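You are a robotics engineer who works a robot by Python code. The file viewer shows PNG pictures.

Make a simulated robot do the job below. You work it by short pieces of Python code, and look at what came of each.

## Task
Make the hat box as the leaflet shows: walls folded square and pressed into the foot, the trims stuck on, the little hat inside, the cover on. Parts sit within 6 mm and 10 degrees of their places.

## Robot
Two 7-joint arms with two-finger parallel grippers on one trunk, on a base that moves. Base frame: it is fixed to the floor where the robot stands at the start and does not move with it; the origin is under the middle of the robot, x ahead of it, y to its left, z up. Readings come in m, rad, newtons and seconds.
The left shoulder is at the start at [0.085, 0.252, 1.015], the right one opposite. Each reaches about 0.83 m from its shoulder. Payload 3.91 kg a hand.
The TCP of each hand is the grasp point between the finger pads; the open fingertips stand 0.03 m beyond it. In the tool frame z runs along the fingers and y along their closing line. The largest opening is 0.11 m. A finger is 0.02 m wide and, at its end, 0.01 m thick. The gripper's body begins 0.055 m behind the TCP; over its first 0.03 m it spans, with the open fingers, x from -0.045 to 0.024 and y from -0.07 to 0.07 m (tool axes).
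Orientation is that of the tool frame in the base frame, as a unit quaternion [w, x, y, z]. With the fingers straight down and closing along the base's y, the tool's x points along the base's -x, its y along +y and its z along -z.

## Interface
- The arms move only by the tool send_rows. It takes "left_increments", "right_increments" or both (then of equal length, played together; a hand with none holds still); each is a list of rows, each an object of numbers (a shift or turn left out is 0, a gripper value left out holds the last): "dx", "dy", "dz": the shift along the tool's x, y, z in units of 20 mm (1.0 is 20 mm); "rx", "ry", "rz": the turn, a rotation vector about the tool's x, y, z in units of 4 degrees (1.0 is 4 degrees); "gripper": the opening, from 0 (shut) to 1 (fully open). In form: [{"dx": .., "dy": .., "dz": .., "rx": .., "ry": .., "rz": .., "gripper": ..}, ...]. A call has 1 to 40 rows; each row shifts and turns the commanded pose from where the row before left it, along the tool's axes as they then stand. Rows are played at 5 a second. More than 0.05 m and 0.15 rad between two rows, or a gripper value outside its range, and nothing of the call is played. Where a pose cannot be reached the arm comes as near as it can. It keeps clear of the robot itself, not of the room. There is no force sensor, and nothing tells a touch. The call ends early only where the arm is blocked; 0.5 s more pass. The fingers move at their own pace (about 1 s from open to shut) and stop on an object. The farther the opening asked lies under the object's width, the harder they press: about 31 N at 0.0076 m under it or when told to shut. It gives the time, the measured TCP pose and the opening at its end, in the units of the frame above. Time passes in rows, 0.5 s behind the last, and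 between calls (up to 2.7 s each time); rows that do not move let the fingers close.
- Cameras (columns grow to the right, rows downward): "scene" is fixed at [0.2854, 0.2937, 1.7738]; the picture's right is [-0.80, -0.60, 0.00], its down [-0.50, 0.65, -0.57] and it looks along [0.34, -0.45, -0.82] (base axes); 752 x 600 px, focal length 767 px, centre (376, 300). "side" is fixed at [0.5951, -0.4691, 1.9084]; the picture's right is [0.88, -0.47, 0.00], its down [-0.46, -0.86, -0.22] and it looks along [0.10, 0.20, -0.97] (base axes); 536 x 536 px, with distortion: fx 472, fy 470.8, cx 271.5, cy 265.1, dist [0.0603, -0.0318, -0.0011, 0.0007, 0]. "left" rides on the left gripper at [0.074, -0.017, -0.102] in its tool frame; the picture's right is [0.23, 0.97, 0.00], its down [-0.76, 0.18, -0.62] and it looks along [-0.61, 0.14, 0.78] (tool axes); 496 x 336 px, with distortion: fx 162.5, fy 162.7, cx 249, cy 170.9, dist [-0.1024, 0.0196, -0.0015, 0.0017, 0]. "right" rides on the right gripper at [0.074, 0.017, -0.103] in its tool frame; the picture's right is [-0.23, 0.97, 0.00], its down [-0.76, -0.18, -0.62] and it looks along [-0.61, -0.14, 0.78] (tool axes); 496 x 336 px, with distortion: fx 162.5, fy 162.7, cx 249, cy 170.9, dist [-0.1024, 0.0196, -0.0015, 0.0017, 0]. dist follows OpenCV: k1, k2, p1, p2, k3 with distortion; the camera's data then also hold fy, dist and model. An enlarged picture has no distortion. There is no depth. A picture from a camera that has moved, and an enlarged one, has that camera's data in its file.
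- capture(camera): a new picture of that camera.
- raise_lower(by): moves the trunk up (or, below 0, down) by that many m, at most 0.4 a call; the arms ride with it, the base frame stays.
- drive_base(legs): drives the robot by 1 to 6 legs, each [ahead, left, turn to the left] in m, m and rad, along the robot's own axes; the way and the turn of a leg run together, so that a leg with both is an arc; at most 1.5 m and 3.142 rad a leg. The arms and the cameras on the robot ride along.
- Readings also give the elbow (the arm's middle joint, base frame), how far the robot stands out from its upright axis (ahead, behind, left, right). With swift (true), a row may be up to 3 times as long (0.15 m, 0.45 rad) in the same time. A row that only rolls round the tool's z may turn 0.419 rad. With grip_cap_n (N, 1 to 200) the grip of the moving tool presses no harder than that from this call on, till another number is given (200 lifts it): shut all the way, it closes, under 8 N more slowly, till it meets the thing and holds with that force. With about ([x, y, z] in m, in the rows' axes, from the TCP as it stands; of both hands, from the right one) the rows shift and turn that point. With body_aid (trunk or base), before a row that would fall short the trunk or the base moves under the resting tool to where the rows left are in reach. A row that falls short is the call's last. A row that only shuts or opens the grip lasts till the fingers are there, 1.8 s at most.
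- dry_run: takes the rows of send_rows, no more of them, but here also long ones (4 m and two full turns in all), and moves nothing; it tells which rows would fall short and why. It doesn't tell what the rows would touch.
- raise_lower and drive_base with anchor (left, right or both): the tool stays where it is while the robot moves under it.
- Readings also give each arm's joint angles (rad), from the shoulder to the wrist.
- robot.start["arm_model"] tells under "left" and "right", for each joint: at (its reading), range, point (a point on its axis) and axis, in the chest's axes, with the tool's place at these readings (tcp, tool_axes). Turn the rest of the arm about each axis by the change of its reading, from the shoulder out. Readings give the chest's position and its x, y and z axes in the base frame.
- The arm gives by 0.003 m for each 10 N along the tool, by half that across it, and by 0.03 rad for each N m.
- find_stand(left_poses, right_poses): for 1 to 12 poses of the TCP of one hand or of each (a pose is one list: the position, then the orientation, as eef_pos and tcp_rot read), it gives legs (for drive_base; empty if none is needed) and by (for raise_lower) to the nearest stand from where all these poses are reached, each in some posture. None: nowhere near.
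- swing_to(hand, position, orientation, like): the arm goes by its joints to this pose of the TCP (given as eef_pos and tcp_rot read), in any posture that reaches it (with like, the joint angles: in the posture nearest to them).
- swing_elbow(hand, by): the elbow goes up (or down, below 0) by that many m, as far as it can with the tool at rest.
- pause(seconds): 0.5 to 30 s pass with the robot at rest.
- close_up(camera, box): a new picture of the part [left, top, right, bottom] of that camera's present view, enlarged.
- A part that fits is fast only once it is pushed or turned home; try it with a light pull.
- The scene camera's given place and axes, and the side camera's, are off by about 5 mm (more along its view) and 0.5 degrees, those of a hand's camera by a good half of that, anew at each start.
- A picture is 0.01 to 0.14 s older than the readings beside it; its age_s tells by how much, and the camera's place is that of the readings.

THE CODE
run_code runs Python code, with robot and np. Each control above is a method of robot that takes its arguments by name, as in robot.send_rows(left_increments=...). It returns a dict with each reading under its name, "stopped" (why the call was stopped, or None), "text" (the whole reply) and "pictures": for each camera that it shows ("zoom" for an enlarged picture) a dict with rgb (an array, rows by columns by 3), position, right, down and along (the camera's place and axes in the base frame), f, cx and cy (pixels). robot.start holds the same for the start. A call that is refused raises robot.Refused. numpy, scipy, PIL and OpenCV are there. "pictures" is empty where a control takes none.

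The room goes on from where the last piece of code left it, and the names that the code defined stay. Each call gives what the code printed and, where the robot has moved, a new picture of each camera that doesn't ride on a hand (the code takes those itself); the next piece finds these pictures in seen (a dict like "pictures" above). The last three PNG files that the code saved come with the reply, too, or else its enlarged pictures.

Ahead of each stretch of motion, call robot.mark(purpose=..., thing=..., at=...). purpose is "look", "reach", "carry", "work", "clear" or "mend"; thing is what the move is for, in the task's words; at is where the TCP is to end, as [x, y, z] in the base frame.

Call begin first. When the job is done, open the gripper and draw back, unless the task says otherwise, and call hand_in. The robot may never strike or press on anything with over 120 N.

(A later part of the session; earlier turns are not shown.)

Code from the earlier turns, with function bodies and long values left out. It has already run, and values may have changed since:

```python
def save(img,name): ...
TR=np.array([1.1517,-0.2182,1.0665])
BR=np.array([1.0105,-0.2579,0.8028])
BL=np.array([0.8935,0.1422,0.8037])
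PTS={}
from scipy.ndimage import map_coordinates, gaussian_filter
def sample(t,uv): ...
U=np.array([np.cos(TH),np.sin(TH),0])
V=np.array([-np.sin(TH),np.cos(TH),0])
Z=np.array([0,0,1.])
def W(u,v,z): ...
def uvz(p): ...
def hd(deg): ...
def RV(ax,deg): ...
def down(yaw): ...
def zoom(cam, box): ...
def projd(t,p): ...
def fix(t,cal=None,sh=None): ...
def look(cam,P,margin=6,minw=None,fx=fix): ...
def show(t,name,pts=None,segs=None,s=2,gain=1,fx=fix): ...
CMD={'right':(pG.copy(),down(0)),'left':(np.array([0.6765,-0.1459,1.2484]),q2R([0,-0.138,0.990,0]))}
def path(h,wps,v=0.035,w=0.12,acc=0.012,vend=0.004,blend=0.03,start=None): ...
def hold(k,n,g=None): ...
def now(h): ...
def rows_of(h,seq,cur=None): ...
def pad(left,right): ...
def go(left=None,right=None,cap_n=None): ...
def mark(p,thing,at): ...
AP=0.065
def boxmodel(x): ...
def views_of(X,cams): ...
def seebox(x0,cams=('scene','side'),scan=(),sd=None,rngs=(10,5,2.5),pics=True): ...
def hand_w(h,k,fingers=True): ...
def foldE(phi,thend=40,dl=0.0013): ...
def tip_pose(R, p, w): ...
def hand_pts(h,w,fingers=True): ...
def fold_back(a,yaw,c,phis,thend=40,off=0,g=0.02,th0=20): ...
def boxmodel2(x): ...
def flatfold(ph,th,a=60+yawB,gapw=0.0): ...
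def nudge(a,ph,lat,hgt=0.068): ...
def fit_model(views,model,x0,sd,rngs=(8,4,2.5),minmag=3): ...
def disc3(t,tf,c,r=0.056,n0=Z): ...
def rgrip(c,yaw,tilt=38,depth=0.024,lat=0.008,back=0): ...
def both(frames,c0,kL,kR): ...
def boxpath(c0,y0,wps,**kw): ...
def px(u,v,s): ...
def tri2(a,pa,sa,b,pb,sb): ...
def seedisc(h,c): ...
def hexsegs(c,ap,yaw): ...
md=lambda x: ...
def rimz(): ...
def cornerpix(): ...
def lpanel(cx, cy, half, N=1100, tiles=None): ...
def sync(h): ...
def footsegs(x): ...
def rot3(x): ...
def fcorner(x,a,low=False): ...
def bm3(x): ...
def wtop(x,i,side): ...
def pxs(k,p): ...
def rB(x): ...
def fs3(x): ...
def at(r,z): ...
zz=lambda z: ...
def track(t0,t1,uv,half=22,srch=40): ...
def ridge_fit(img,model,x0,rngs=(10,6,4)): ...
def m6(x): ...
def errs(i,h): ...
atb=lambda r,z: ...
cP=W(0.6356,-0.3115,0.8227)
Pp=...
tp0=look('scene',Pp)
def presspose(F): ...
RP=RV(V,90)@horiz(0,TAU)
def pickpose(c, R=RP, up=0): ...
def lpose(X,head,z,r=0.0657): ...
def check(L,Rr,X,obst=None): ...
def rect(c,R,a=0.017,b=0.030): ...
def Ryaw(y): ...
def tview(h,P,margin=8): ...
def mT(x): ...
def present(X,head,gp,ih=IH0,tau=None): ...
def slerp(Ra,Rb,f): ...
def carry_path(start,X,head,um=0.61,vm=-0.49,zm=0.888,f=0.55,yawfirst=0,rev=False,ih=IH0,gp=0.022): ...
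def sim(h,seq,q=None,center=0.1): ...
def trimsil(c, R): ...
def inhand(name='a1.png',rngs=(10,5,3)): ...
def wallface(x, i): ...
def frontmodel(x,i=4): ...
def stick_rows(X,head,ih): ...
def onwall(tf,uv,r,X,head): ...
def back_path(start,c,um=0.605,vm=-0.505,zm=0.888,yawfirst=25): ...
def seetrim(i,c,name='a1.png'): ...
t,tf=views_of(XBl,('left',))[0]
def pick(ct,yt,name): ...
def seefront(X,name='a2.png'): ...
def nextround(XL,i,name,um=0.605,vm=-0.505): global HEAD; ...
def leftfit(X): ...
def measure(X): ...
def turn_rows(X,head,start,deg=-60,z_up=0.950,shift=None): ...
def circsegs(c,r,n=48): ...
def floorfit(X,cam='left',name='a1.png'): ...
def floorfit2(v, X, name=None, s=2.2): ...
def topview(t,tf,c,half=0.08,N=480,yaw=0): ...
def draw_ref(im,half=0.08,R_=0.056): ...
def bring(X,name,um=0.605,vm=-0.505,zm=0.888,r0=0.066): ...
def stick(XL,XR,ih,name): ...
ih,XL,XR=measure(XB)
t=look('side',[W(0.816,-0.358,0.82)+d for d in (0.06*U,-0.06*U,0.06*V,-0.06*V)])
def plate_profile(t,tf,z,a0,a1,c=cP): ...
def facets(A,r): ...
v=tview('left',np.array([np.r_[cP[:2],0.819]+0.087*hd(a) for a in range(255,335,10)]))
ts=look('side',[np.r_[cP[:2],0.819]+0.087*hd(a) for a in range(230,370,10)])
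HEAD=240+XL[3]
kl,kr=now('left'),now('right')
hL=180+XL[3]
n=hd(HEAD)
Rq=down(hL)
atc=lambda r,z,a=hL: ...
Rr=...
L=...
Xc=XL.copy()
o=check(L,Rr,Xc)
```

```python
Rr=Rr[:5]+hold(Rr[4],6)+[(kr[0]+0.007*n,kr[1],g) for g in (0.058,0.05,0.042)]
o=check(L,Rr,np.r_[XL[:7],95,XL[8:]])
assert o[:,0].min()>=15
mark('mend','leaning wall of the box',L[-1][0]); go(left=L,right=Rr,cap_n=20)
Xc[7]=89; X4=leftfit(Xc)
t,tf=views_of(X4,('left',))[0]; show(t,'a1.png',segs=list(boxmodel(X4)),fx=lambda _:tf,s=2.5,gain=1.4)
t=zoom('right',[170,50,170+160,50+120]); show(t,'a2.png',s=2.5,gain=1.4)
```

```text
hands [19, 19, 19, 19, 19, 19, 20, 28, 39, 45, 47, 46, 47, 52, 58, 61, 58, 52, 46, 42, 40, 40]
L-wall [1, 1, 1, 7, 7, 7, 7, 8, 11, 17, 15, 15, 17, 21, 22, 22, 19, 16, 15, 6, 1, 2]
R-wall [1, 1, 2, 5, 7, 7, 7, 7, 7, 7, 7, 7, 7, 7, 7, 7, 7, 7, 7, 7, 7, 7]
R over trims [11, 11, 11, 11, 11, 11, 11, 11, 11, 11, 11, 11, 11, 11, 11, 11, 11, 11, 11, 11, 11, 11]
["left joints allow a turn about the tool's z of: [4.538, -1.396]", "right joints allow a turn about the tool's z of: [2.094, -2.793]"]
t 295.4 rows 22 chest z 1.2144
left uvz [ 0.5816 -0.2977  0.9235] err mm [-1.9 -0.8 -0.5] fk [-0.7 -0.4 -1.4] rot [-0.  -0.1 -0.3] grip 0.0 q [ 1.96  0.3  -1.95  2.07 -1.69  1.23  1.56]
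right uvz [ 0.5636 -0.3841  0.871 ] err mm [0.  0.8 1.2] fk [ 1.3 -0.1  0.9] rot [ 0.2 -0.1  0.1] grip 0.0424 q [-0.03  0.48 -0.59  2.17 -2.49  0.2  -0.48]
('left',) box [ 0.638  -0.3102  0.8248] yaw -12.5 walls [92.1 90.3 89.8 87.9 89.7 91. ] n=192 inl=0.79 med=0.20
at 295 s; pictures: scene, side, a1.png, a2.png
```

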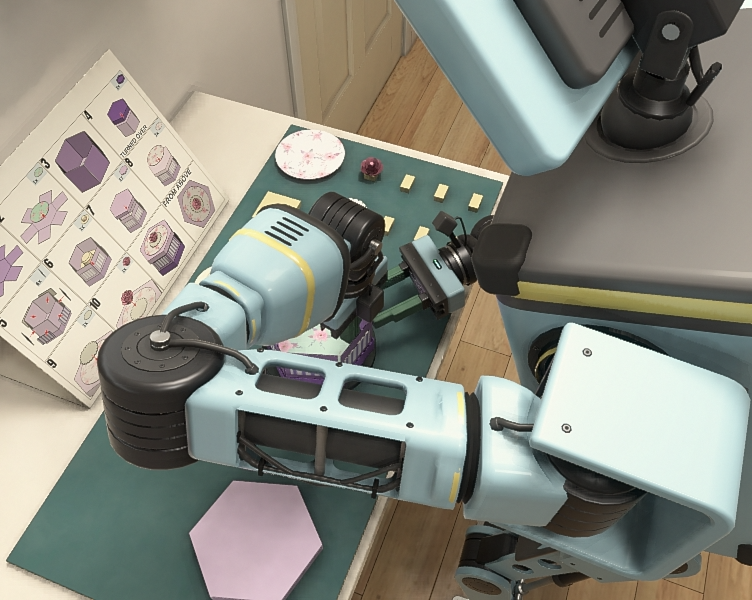

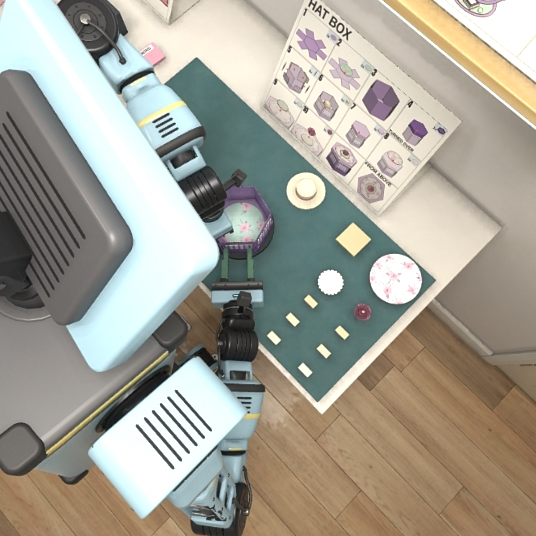

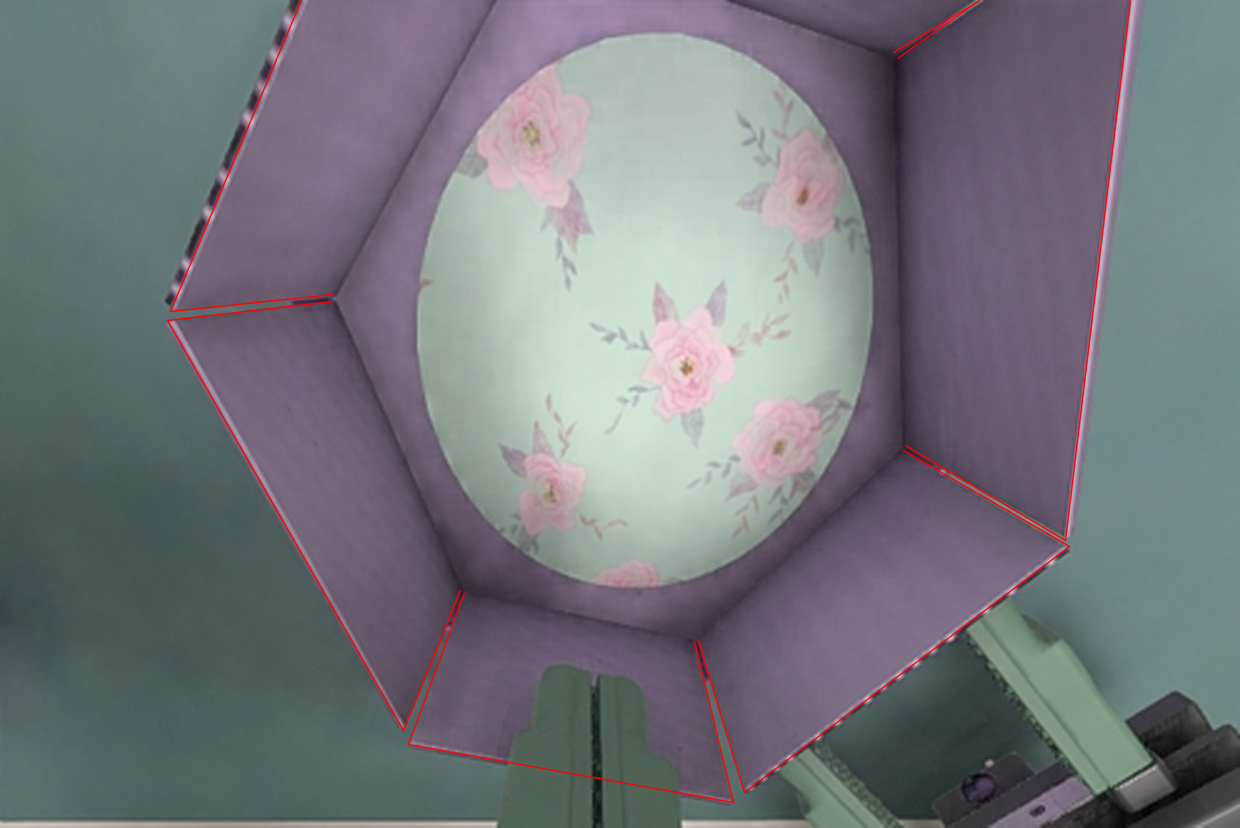

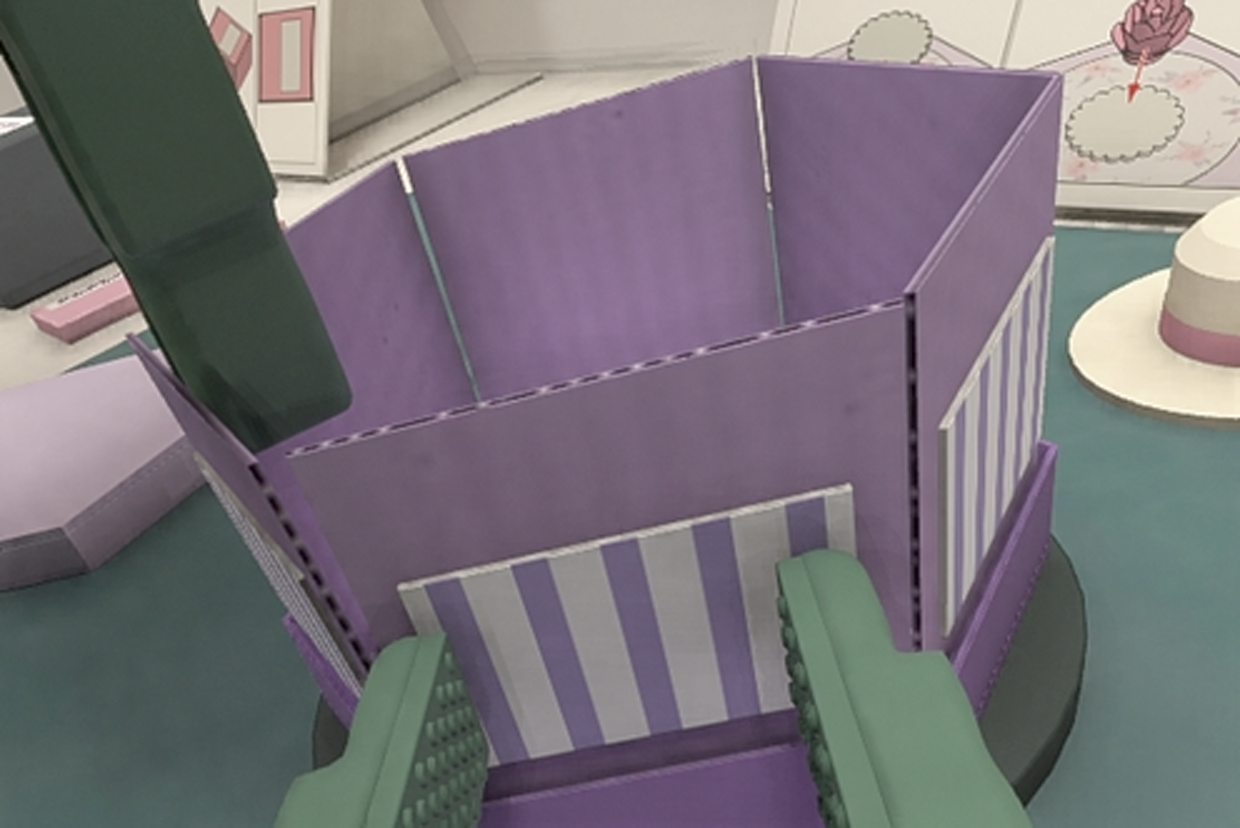

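```python
pc=X4[:3]+0.0755*hd(270+X4[3])+0.078*Z
v=tview('left',np.array([pc]),margin=3); a=show(v[0],None,s=2,gain=1.5)
v2=tview('right',np.array([pc-0.01*Z]),margin=3); b=show(v2[0],None,s=2,gain=1.5)
save(np.vstack([a,b]),'a1.png')
ts=look('side',[pc]); show(ts,'a2.png',s=2,gain=1.3)
```

```text
at 295 s; pictures: a1.png, a2.png
```

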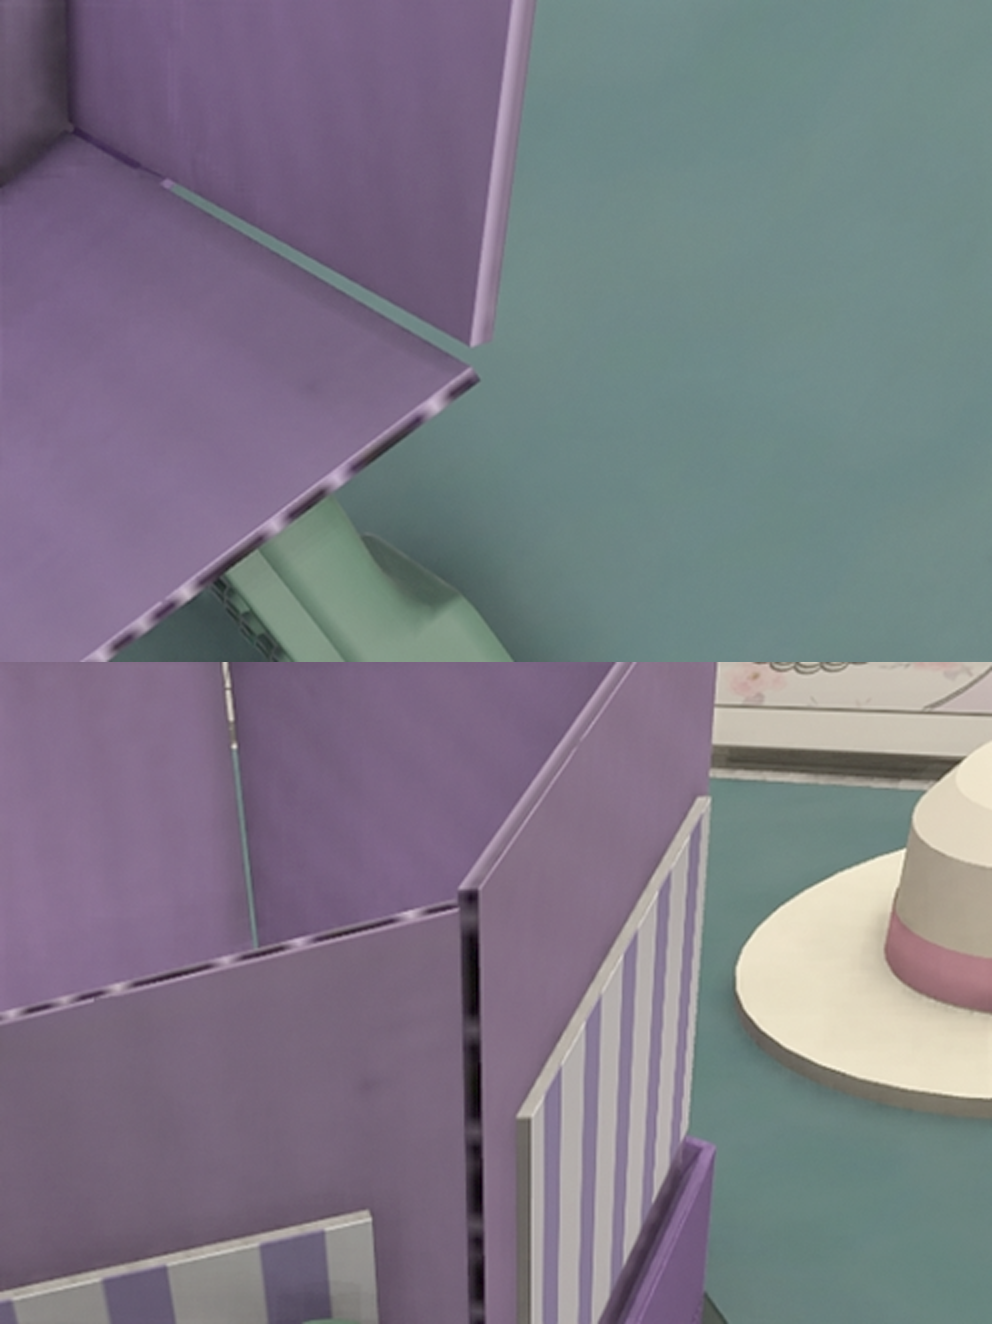

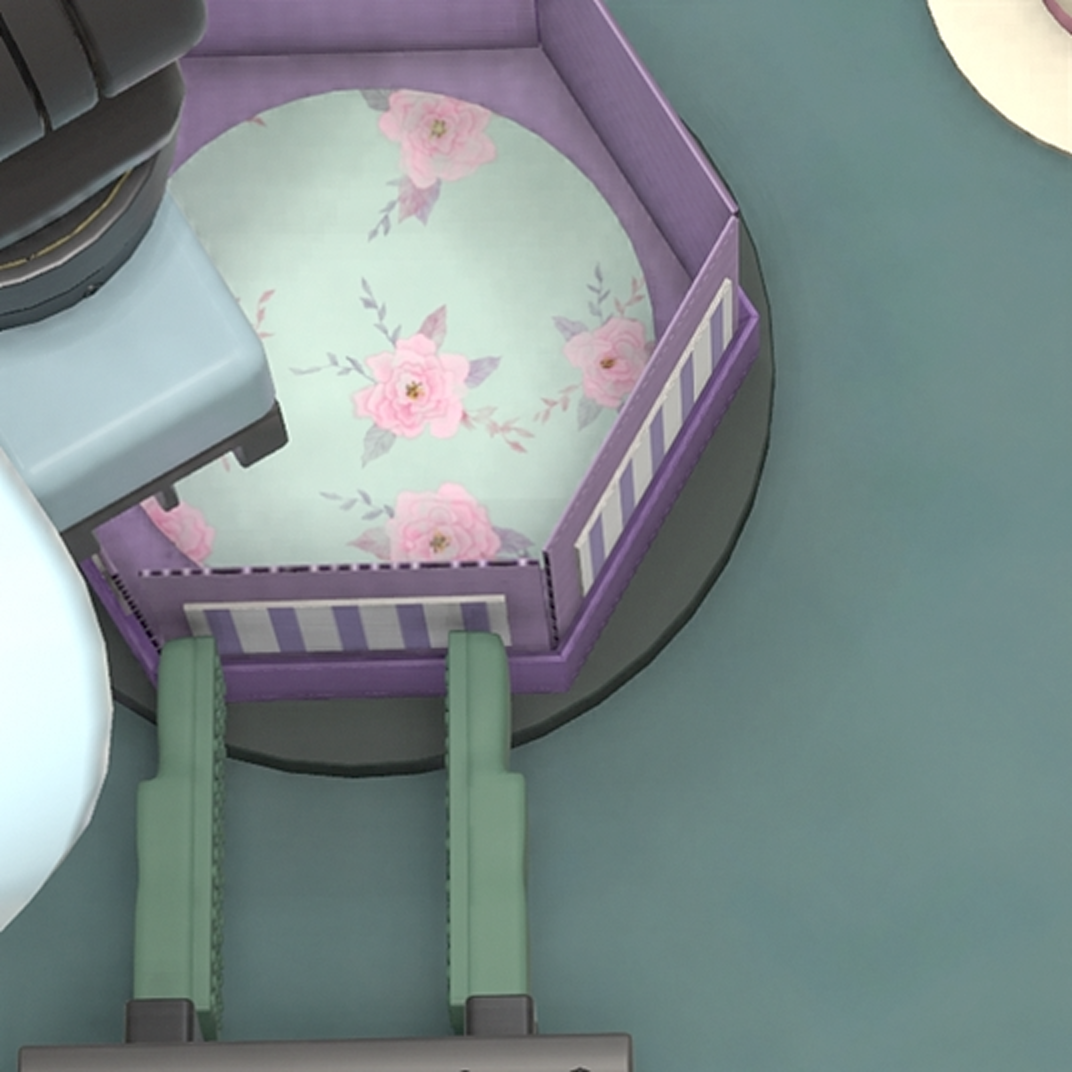

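```python
kr=now('right')
Rr=[(kr[0]-d*n,kr[1],0.042) for d in (0.003,0.0055,0.007,0.008,0.0083)]
mark('mend','leaning wall of the box',Rr[-1][0]); go(right=Rr)
X4[8]=92.5; X5=leftfit(X4)
t,tf=views_of(X5,('left',))[0]; show(t,'a1.png',segs=list(boxmodel(X5)),fx=lambda _:tf,s=2.5,gain=1.4)
pc2=X4[:3]+0.0755*hd(210+X4[3])+0.078*Z
v=tview('left',np.array([pc2]),margin=3); show(v[0],'a2.png',s=2,gain=1.5)
```

```text
["right joints allow a turn about the tool's z of: [2.094, -2.793]"]
t 296.5 rows 5 chest z 1.2144
left uvz [ 0.5816 -0.2977  0.9235] err mm [-1.9 -0.8 -0.7] fk [-1.4 -0.9 -1.4] rot [ 0.   0.  -0.3] grip 0.0 q [ 1.96  0.3  -1.95  2.07 -1.69  1.23  1.55]
right uvz [ 0.5693 -0.378   0.871 ] err mm [-1.3 -1.4  0.4] fk [ 0.5 -1.2 -0.3] rot [ 0.2 -0.1  0.1] grip 0.0424 q [-0.02  0.46 -0.59  2.16 -2.5   0.21 -0.48]
('left',) box [ 0.638  -0.3102  0.8248] yaw -12.5 walls [92.9 90.2 89.7 87.7 94.  91. ] n=196 inl=0.80 med=0.15
at 297 s; pictures: scene, side, a1.png, a2.png
```

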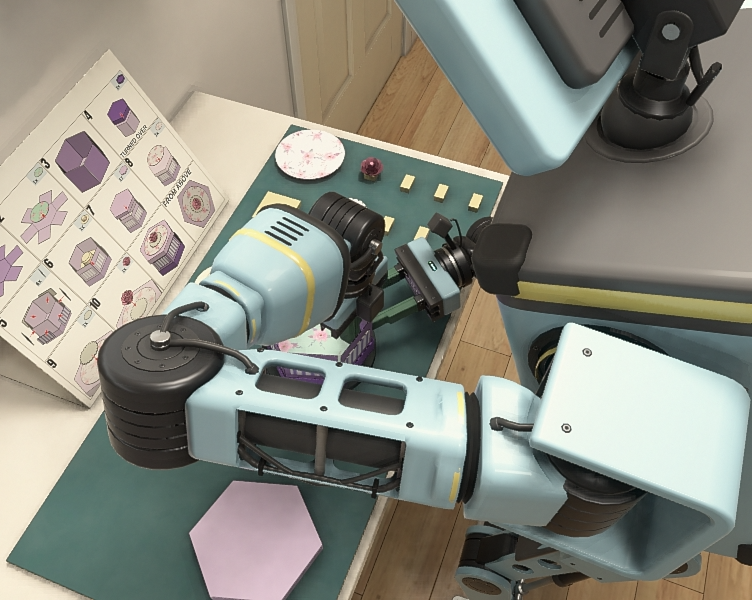

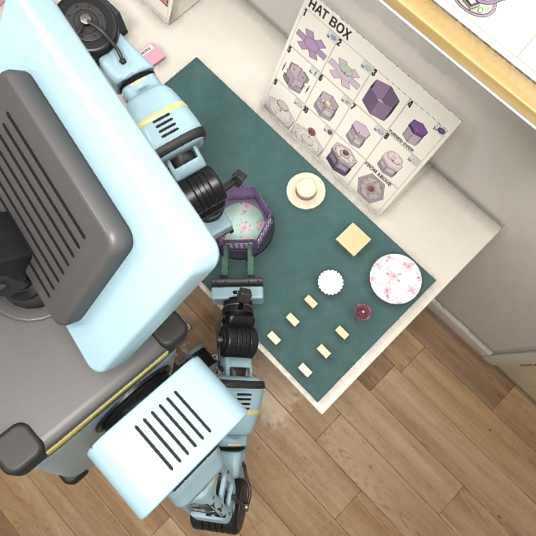

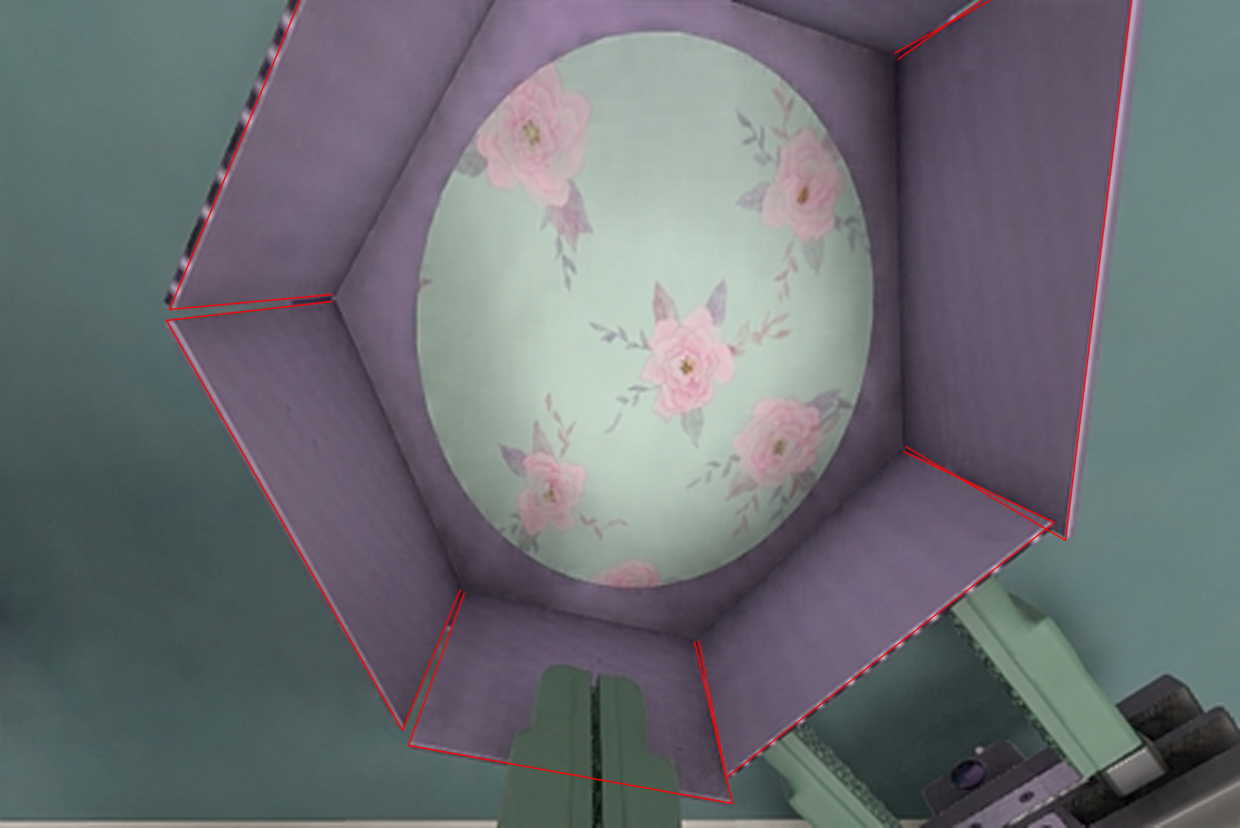

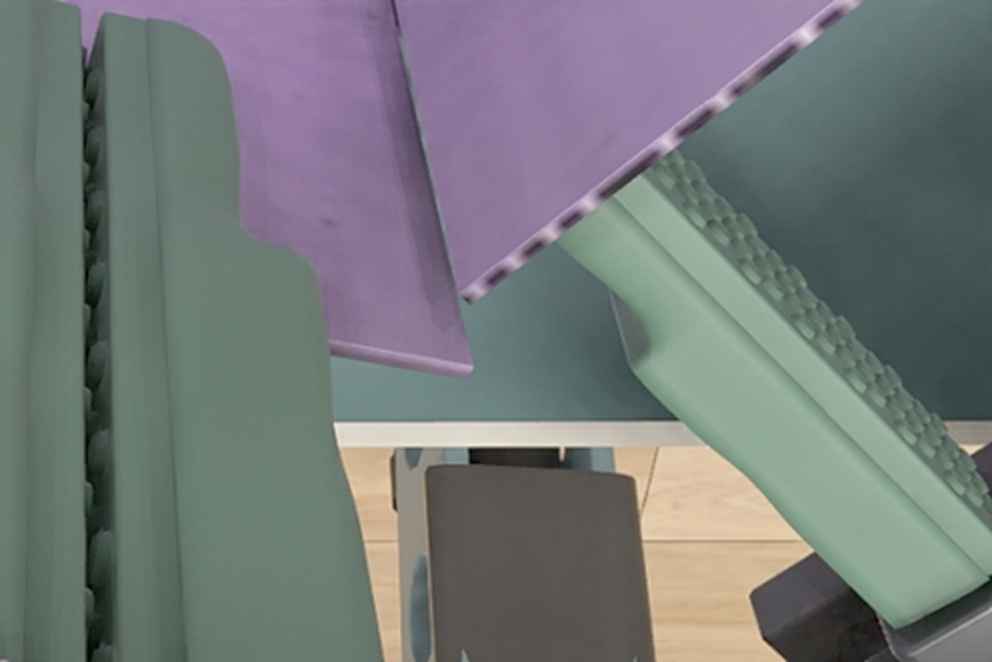

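```python
kr=now('right'); Rr=path('right',[(kr[0]+0.024*n+0.002*Z,kr[1],0.06)],v=0.010,acc=0.006,vend=0.006)
L=hold(now('left'),2)+path('left',[(atc(0.049,0.9235),Rq,0.0)],v=0.003,acc=0.003,vend=0.003)
L+=path('left',[(np.r_[(X5[:3]+0.003*hd(-13))[:2],0.915],Rq,0.0)],v=0.02,acc=0.012,start=L[-1])
mark('clear','leaning wall of the box',L[-1][0]); go(left=L,right=Rr)
x=X5.copy(); x[7]=91.5; x[8]=92.5; X6=seebox(np.r_[x[:2],0.8248,x[3:]],cams=('left','side'),sd=[.002,.002,.0003,1]+[2]*6,rngs=(8,4,2.5),pics=False)
t,tf=views_of(X6,('left',))[0]; show(t,'a1.png',segs=list(boxmodel(X6)),fx=lambda _:tf,s=2.5,gain=1.4)
v=tview('left',np.array([pc2]),margin=3); show(v[0],'a2.png',s=2,gain=1.5)
t=zoom('right',[180,55,180+140,55+110]); show(t,'a3.png',s=2.5,gain=1.4)
```

```text
["left joints allow a turn about the tool's z of: [4.363, -1.571]", "right joints allow a turn about the tool's z of: [2.269, -2.793]"]
t 298.8 rows 9 chest z 1.2144
left uvz [ 0.6409 -0.3109  0.915 ] err mm [-0.9 -0.3 -1.3] fk [ 0.1 -1.2 -1.5] rot [ 0.1  0.1 -0.2] grip 0.0 q [ 1.92  0.26 -1.92  1.84 -1.63  1.23  1.35]
right uvz [ 0.5529 -0.3956  0.873 ] err mm [ 1.  -1.9  2.1] fk [ 2.1 -1.4  1.2] rot [0.  0.  0.2] grip 0.0601 q [-0.07  0.53 -0.58  2.21 -2.48  0.17 -0.48]
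('left', 'side') box [ 0.6375 -0.3104  0.8246] yaw -12.7 walls [91.5 90.3 90.8 90.8 91.5 90.8] n=377 inl=0.56 med=0.49
at 299 s; pictures: scene, side, a1.png, a2.png, a3.png
```

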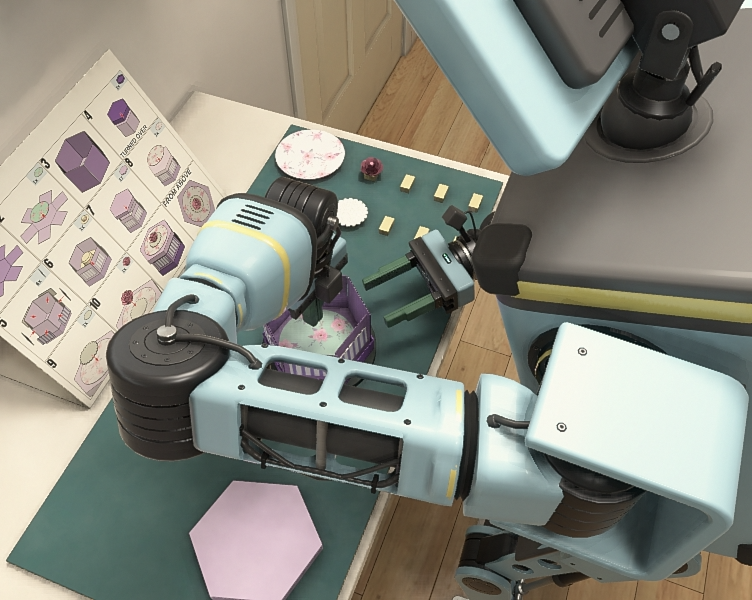

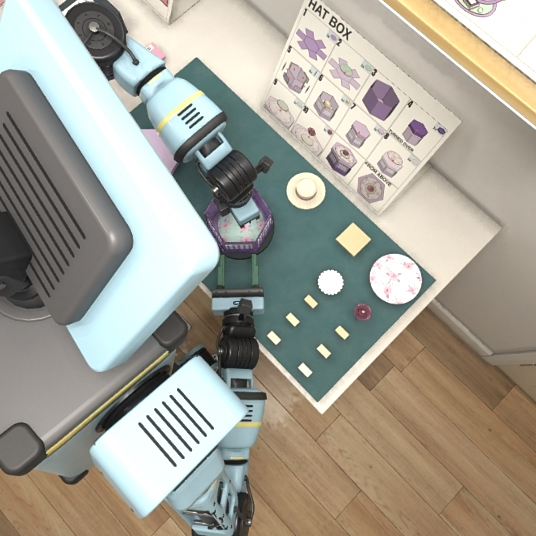

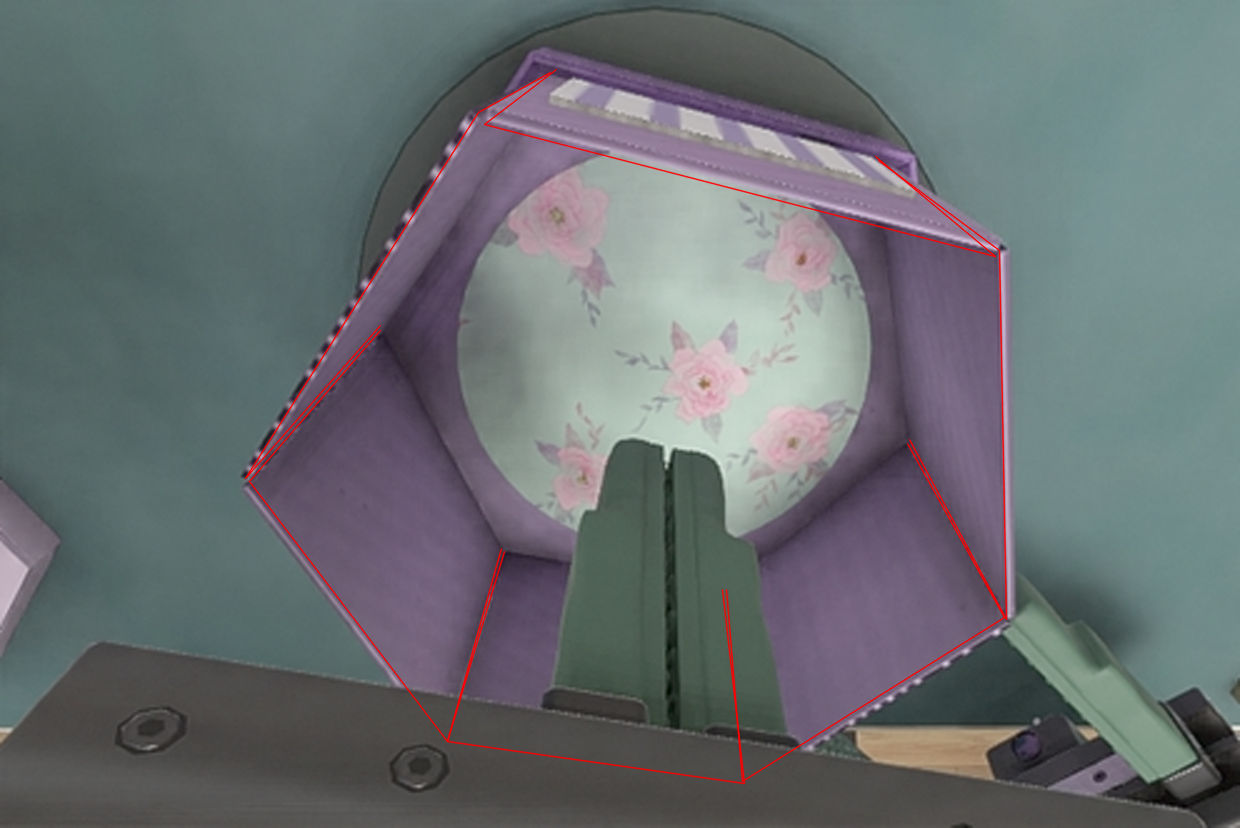

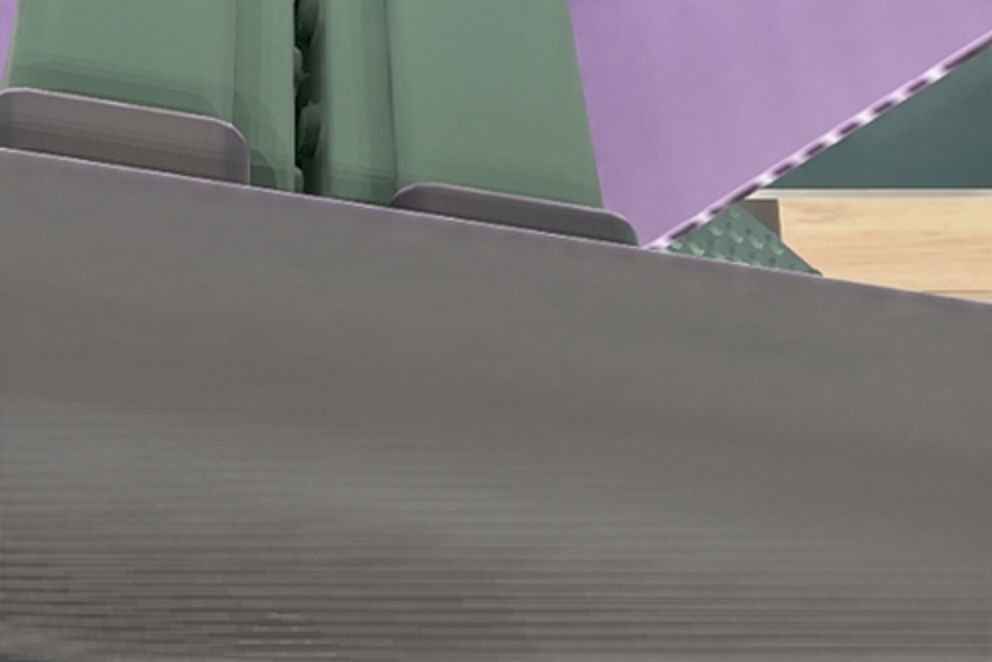

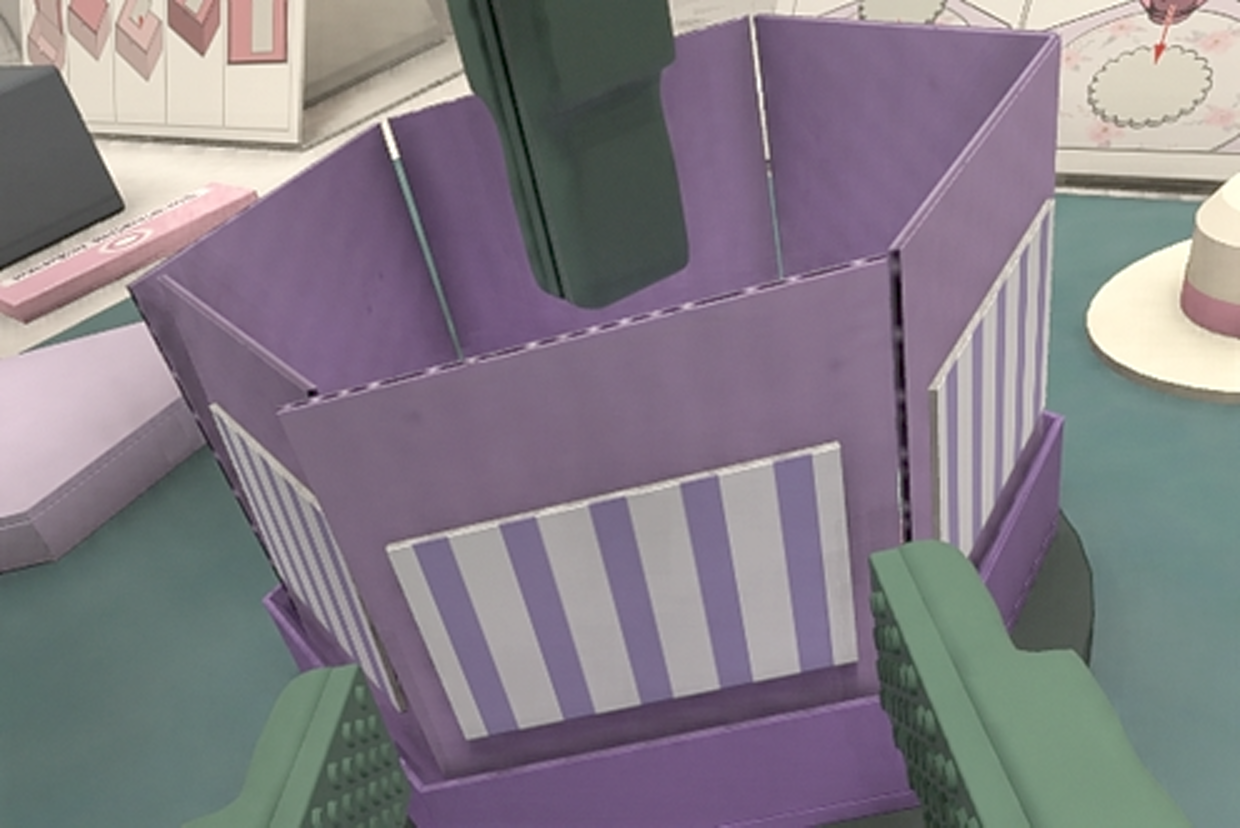

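```python
KP=np.array([PTS[f'k{i}'] for i in range(6)]); cK=KP.mean(0); aK=np.degrees(np.arctan2((KP-cK)@V,(KP-cK)@U)); yK=np.mean((aK-30+30)%60-30); print(uvz(cK),yK,np.linalg.norm(KP-cK,axis=1).round(4))
cK=cK+0.0022*Z; KOFF=0.0692
def kgrip(c,y,up=0): return np.r_[(c+KOFF*hd(120+y))[:2],c[2]-0.0135+0.03+up],down(120+y)
cHat=W(0.816,-0.358,0.811); RHt=down(-133)
P1=W(0.5693,-0.378,0.871)+0.0006*n; Rs=CMD['right'][1]
L=path('left',[(atc(0.045,0.9235),Rq,0.0),(atc(0.0563,0.9235),Rq,0.0)],v=0.02,acc=0.012,vend=0.002,blend=0.004); nL=len(L)
Rr=path('right',[(P1+0.006*n,Rs,0.042)],v=0.006,acc=0.004,vend=0.003); Rr+=hold(Rr[-1],max(0,nL-len(Rr)))
Rr+=[(P1+d*n,Rs,0.042) for d in (0.003,0.001,0)]+hold((P1,Rs,0.042),6)+[(P1+d*n,Rs,0.042) for d in (0.001,0.003)]
L+=hold(L[-1],5)+[(atc(r_,0.9235),Rq,0.0) for r_ in (0.0548,0.0528,0.050)]
pl0=np.r_[(X6[:3]+0.003*hd(-13))[:2],0]
L+=path('left',[(pl0+0.912*Z,Rq,0.0),(pl0+0.859*Z,Rq,0.0)],v=0.022,acc=0.012,vend=0.004,blend=0.012,start=L[-1])
L+=[(pl0+z*Z,Rq,0.0) for z in (0.8555,0.852,0.849,0.847,0.847,0.847,0.847,0.852)]
pk1,Rk1=kgrip(cK,yK,0.03)
L+=path('left',[(pl0+0.962*Z,Rq,0.0),(W(0.60,-0.17,0.962),down(140),0.05),(pk1+0.03*Z,Rk1,0.11),(pk1,Rk1,0.11)],v=0.04,w=0.13,acc=0.014,blend=0.015,start=L[-1])
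Rm=RV(Z,25)@slerp(RP,Rs,0.55); pHh=np.r_[cHat[:2],0.885]
Rr+=path('right',[(P1+0.045*n+0.006*Z+0.008*hd(HEAD+90),slerp(Rm,Rs,0.85),0.05),(W(0.605,-0.505,0.892),Rm,0.06),(W(0.745,-0.475,0.90),slerp(Rm,RHt,0.8),0.07),(pHh+0.006*Z,RHt,0.07),(pHh,RHt,0.07)],v=0.022,w=0.085,acc=0.005,blend=0.018,start=Rr[-1])
o=check(L,Rr,X6); print(len(L),len(Rr))
S,nn=pad(L,Rr)
print(robot.dry_run(**{h+'_increments':rows_of(h,s[1::2]+[s[-1]]) for h,s in S.items()})['text'][:300])
nl=np.cross(BR-BL,TR-BR); nl/=np.linalg.norm(nl); nl*=np.sign(-nl@U); print('leaflet gap',min(((hand_w('right',k)-BL)@nl).min() for k in Rr))
```

```text
[ 0.5956 -0.0239  0.8242] -13.764476992245562 [0.0832 0.0832 0.0831 0.0831 0.0832 0.0831]
hands [75, 62, 47, 39, 38, 36, 34, 34, 34, 34, 34, 34, 34, 34, 40, 52, 57, 61, 50, 52, 60, 60, 60, 63, 68, 75, 84, 92, 90, 89, 86, 82, 100, 140, 167, 180, 195, 213, 235, 259, 281, 296, 296, 296]
L-wall [41, 34, 18, 4, 2, 2, 2, 2, 2, 2, 2, 1, 3, 10, 23, 38, 42, 32, 17, 9, 6, 3, 2, 2, 2, 2, 2, 3, 11, 28, 42, 50, 37, 27, 30, 56, 89, 126, 154, 170, 191, 208, 205, 201]
R-wall [23, 18, 12, 7, 7, 5, 3, 2, 2, 2, 2, 2, 2, 2, 3, 5, 7, 13, 23, 36, 46, 51, 55, 59, 63, 68, 74, 78, 72, 67, 68, 69, 70, 72, 70, 62, 56, 52, 54, 59, 63, 66, 68, 66]
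R over trims [13, 12, 12, 11, 11, 11, 11, 11, 11, 11, 11, 11, 11, 11, 11, 11, 12, 14, 16, 20, 26, 33, 35, 34, 34, 34, 34, 34, 34, 35, 36, 38, 40, 42, 44, 43, 42, 41, 40, 39, 39, 38, 37, 32]
44 44
every row is in reach
leaflet gap 0.06389056876819263
at 299 s; pictures: scene, side
```

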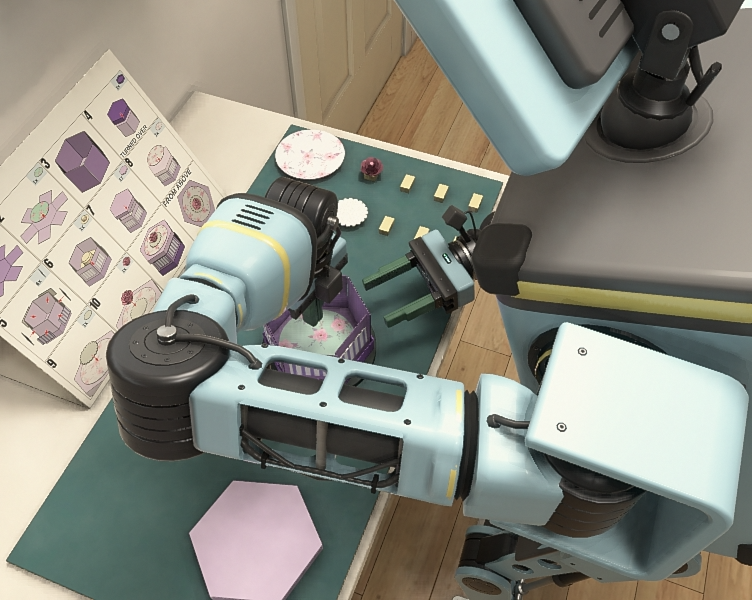

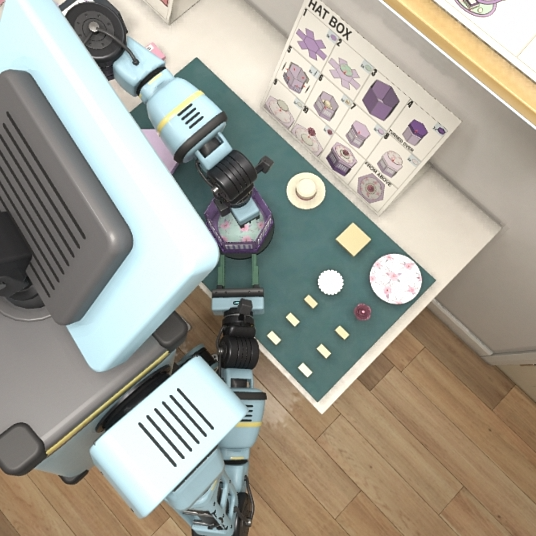

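```python
iP=max(i for i,k in enumerate(L) if abs(k[0][2]-0.847)<1e-6)+1
mark('mend','leaning wall of the box',L[12][0]); go(left=L[:13],right=Rr[:13])
Rb=[(P1+d*n,Rs,0.042) for d in (0,0.001,0.003)]; Rb+=path('right',[(P1+0.024*n+0.002*Z,Rs,0.05)],v=0.004,acc=0.003,vend=0.003,start=Rb[-1])
mark('work','green disc pressed down',L[iP-1][0]); go(left=L[13:iP],right=Rb)
t=zoom('right',[180,55,180+140,55+110]); show(t,'a1.png',s=2.5,gain=1.4)
t=look('side',Pp); show(t,'a2.png',s=2,gain=1.2)
```

```text
["left joints allow a turn about the tool's z of: [4.538, -1.396]", "right joints allow a turn about the tool's z of: [2.094, -2.793]"]
t 301.7 rows 13 chest z 1.2157
left uvz [ 0.588  -0.2991  0.9235] err mm [-0.6 -1.2 -0.8] fk [-1.2 -1.8 -0.2] rot [ 0.1  0.1 -0.2] grip 0.0 q [ 1.95  0.29 -1.94  2.04 -1.68  1.23  1.53]
right uvz [ 0.5689 -0.3784  0.871 ] err mm [ 0.  -1.6  0.9] fk [ 0.1 -1.1  1. ] rot [ 0.1 -0.1  0.2] grip 0.0418 q [-0.02  0.46 -0.59  2.16 -2.49  0.21 -0.49]
["left joints allow a turn about the tool's z of: [4.363, -1.745]", "right joints allow a turn about the tool's z of: [2.269, -2.967]"]
t 305.4 rows 14 chest z 1.2153
left uvz [ 0.6404 -0.3111  0.847 ] err mm [-1.6 -1.4  7.4] fk [-1.4 -0.3  5.9] rot [-0.1 -0.1 -0.2] grip 0.0 q [ 1.82  0.22 -2.    1.75 -1.73  1.15  1.35]
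right uvz [ 0.5525 -0.396   0.873 ] err mm [1.3 0.1 0.5] fk [ 0.9 -0.1 -1.4] rot [ 0.1 -0.1  0.2] grip 0.0504 q [-0.07  0.53 -0.58  2.19 -2.46  0.16 -0.49]
at 305 s; pictures: scene, side, a1.png, a2.png
```

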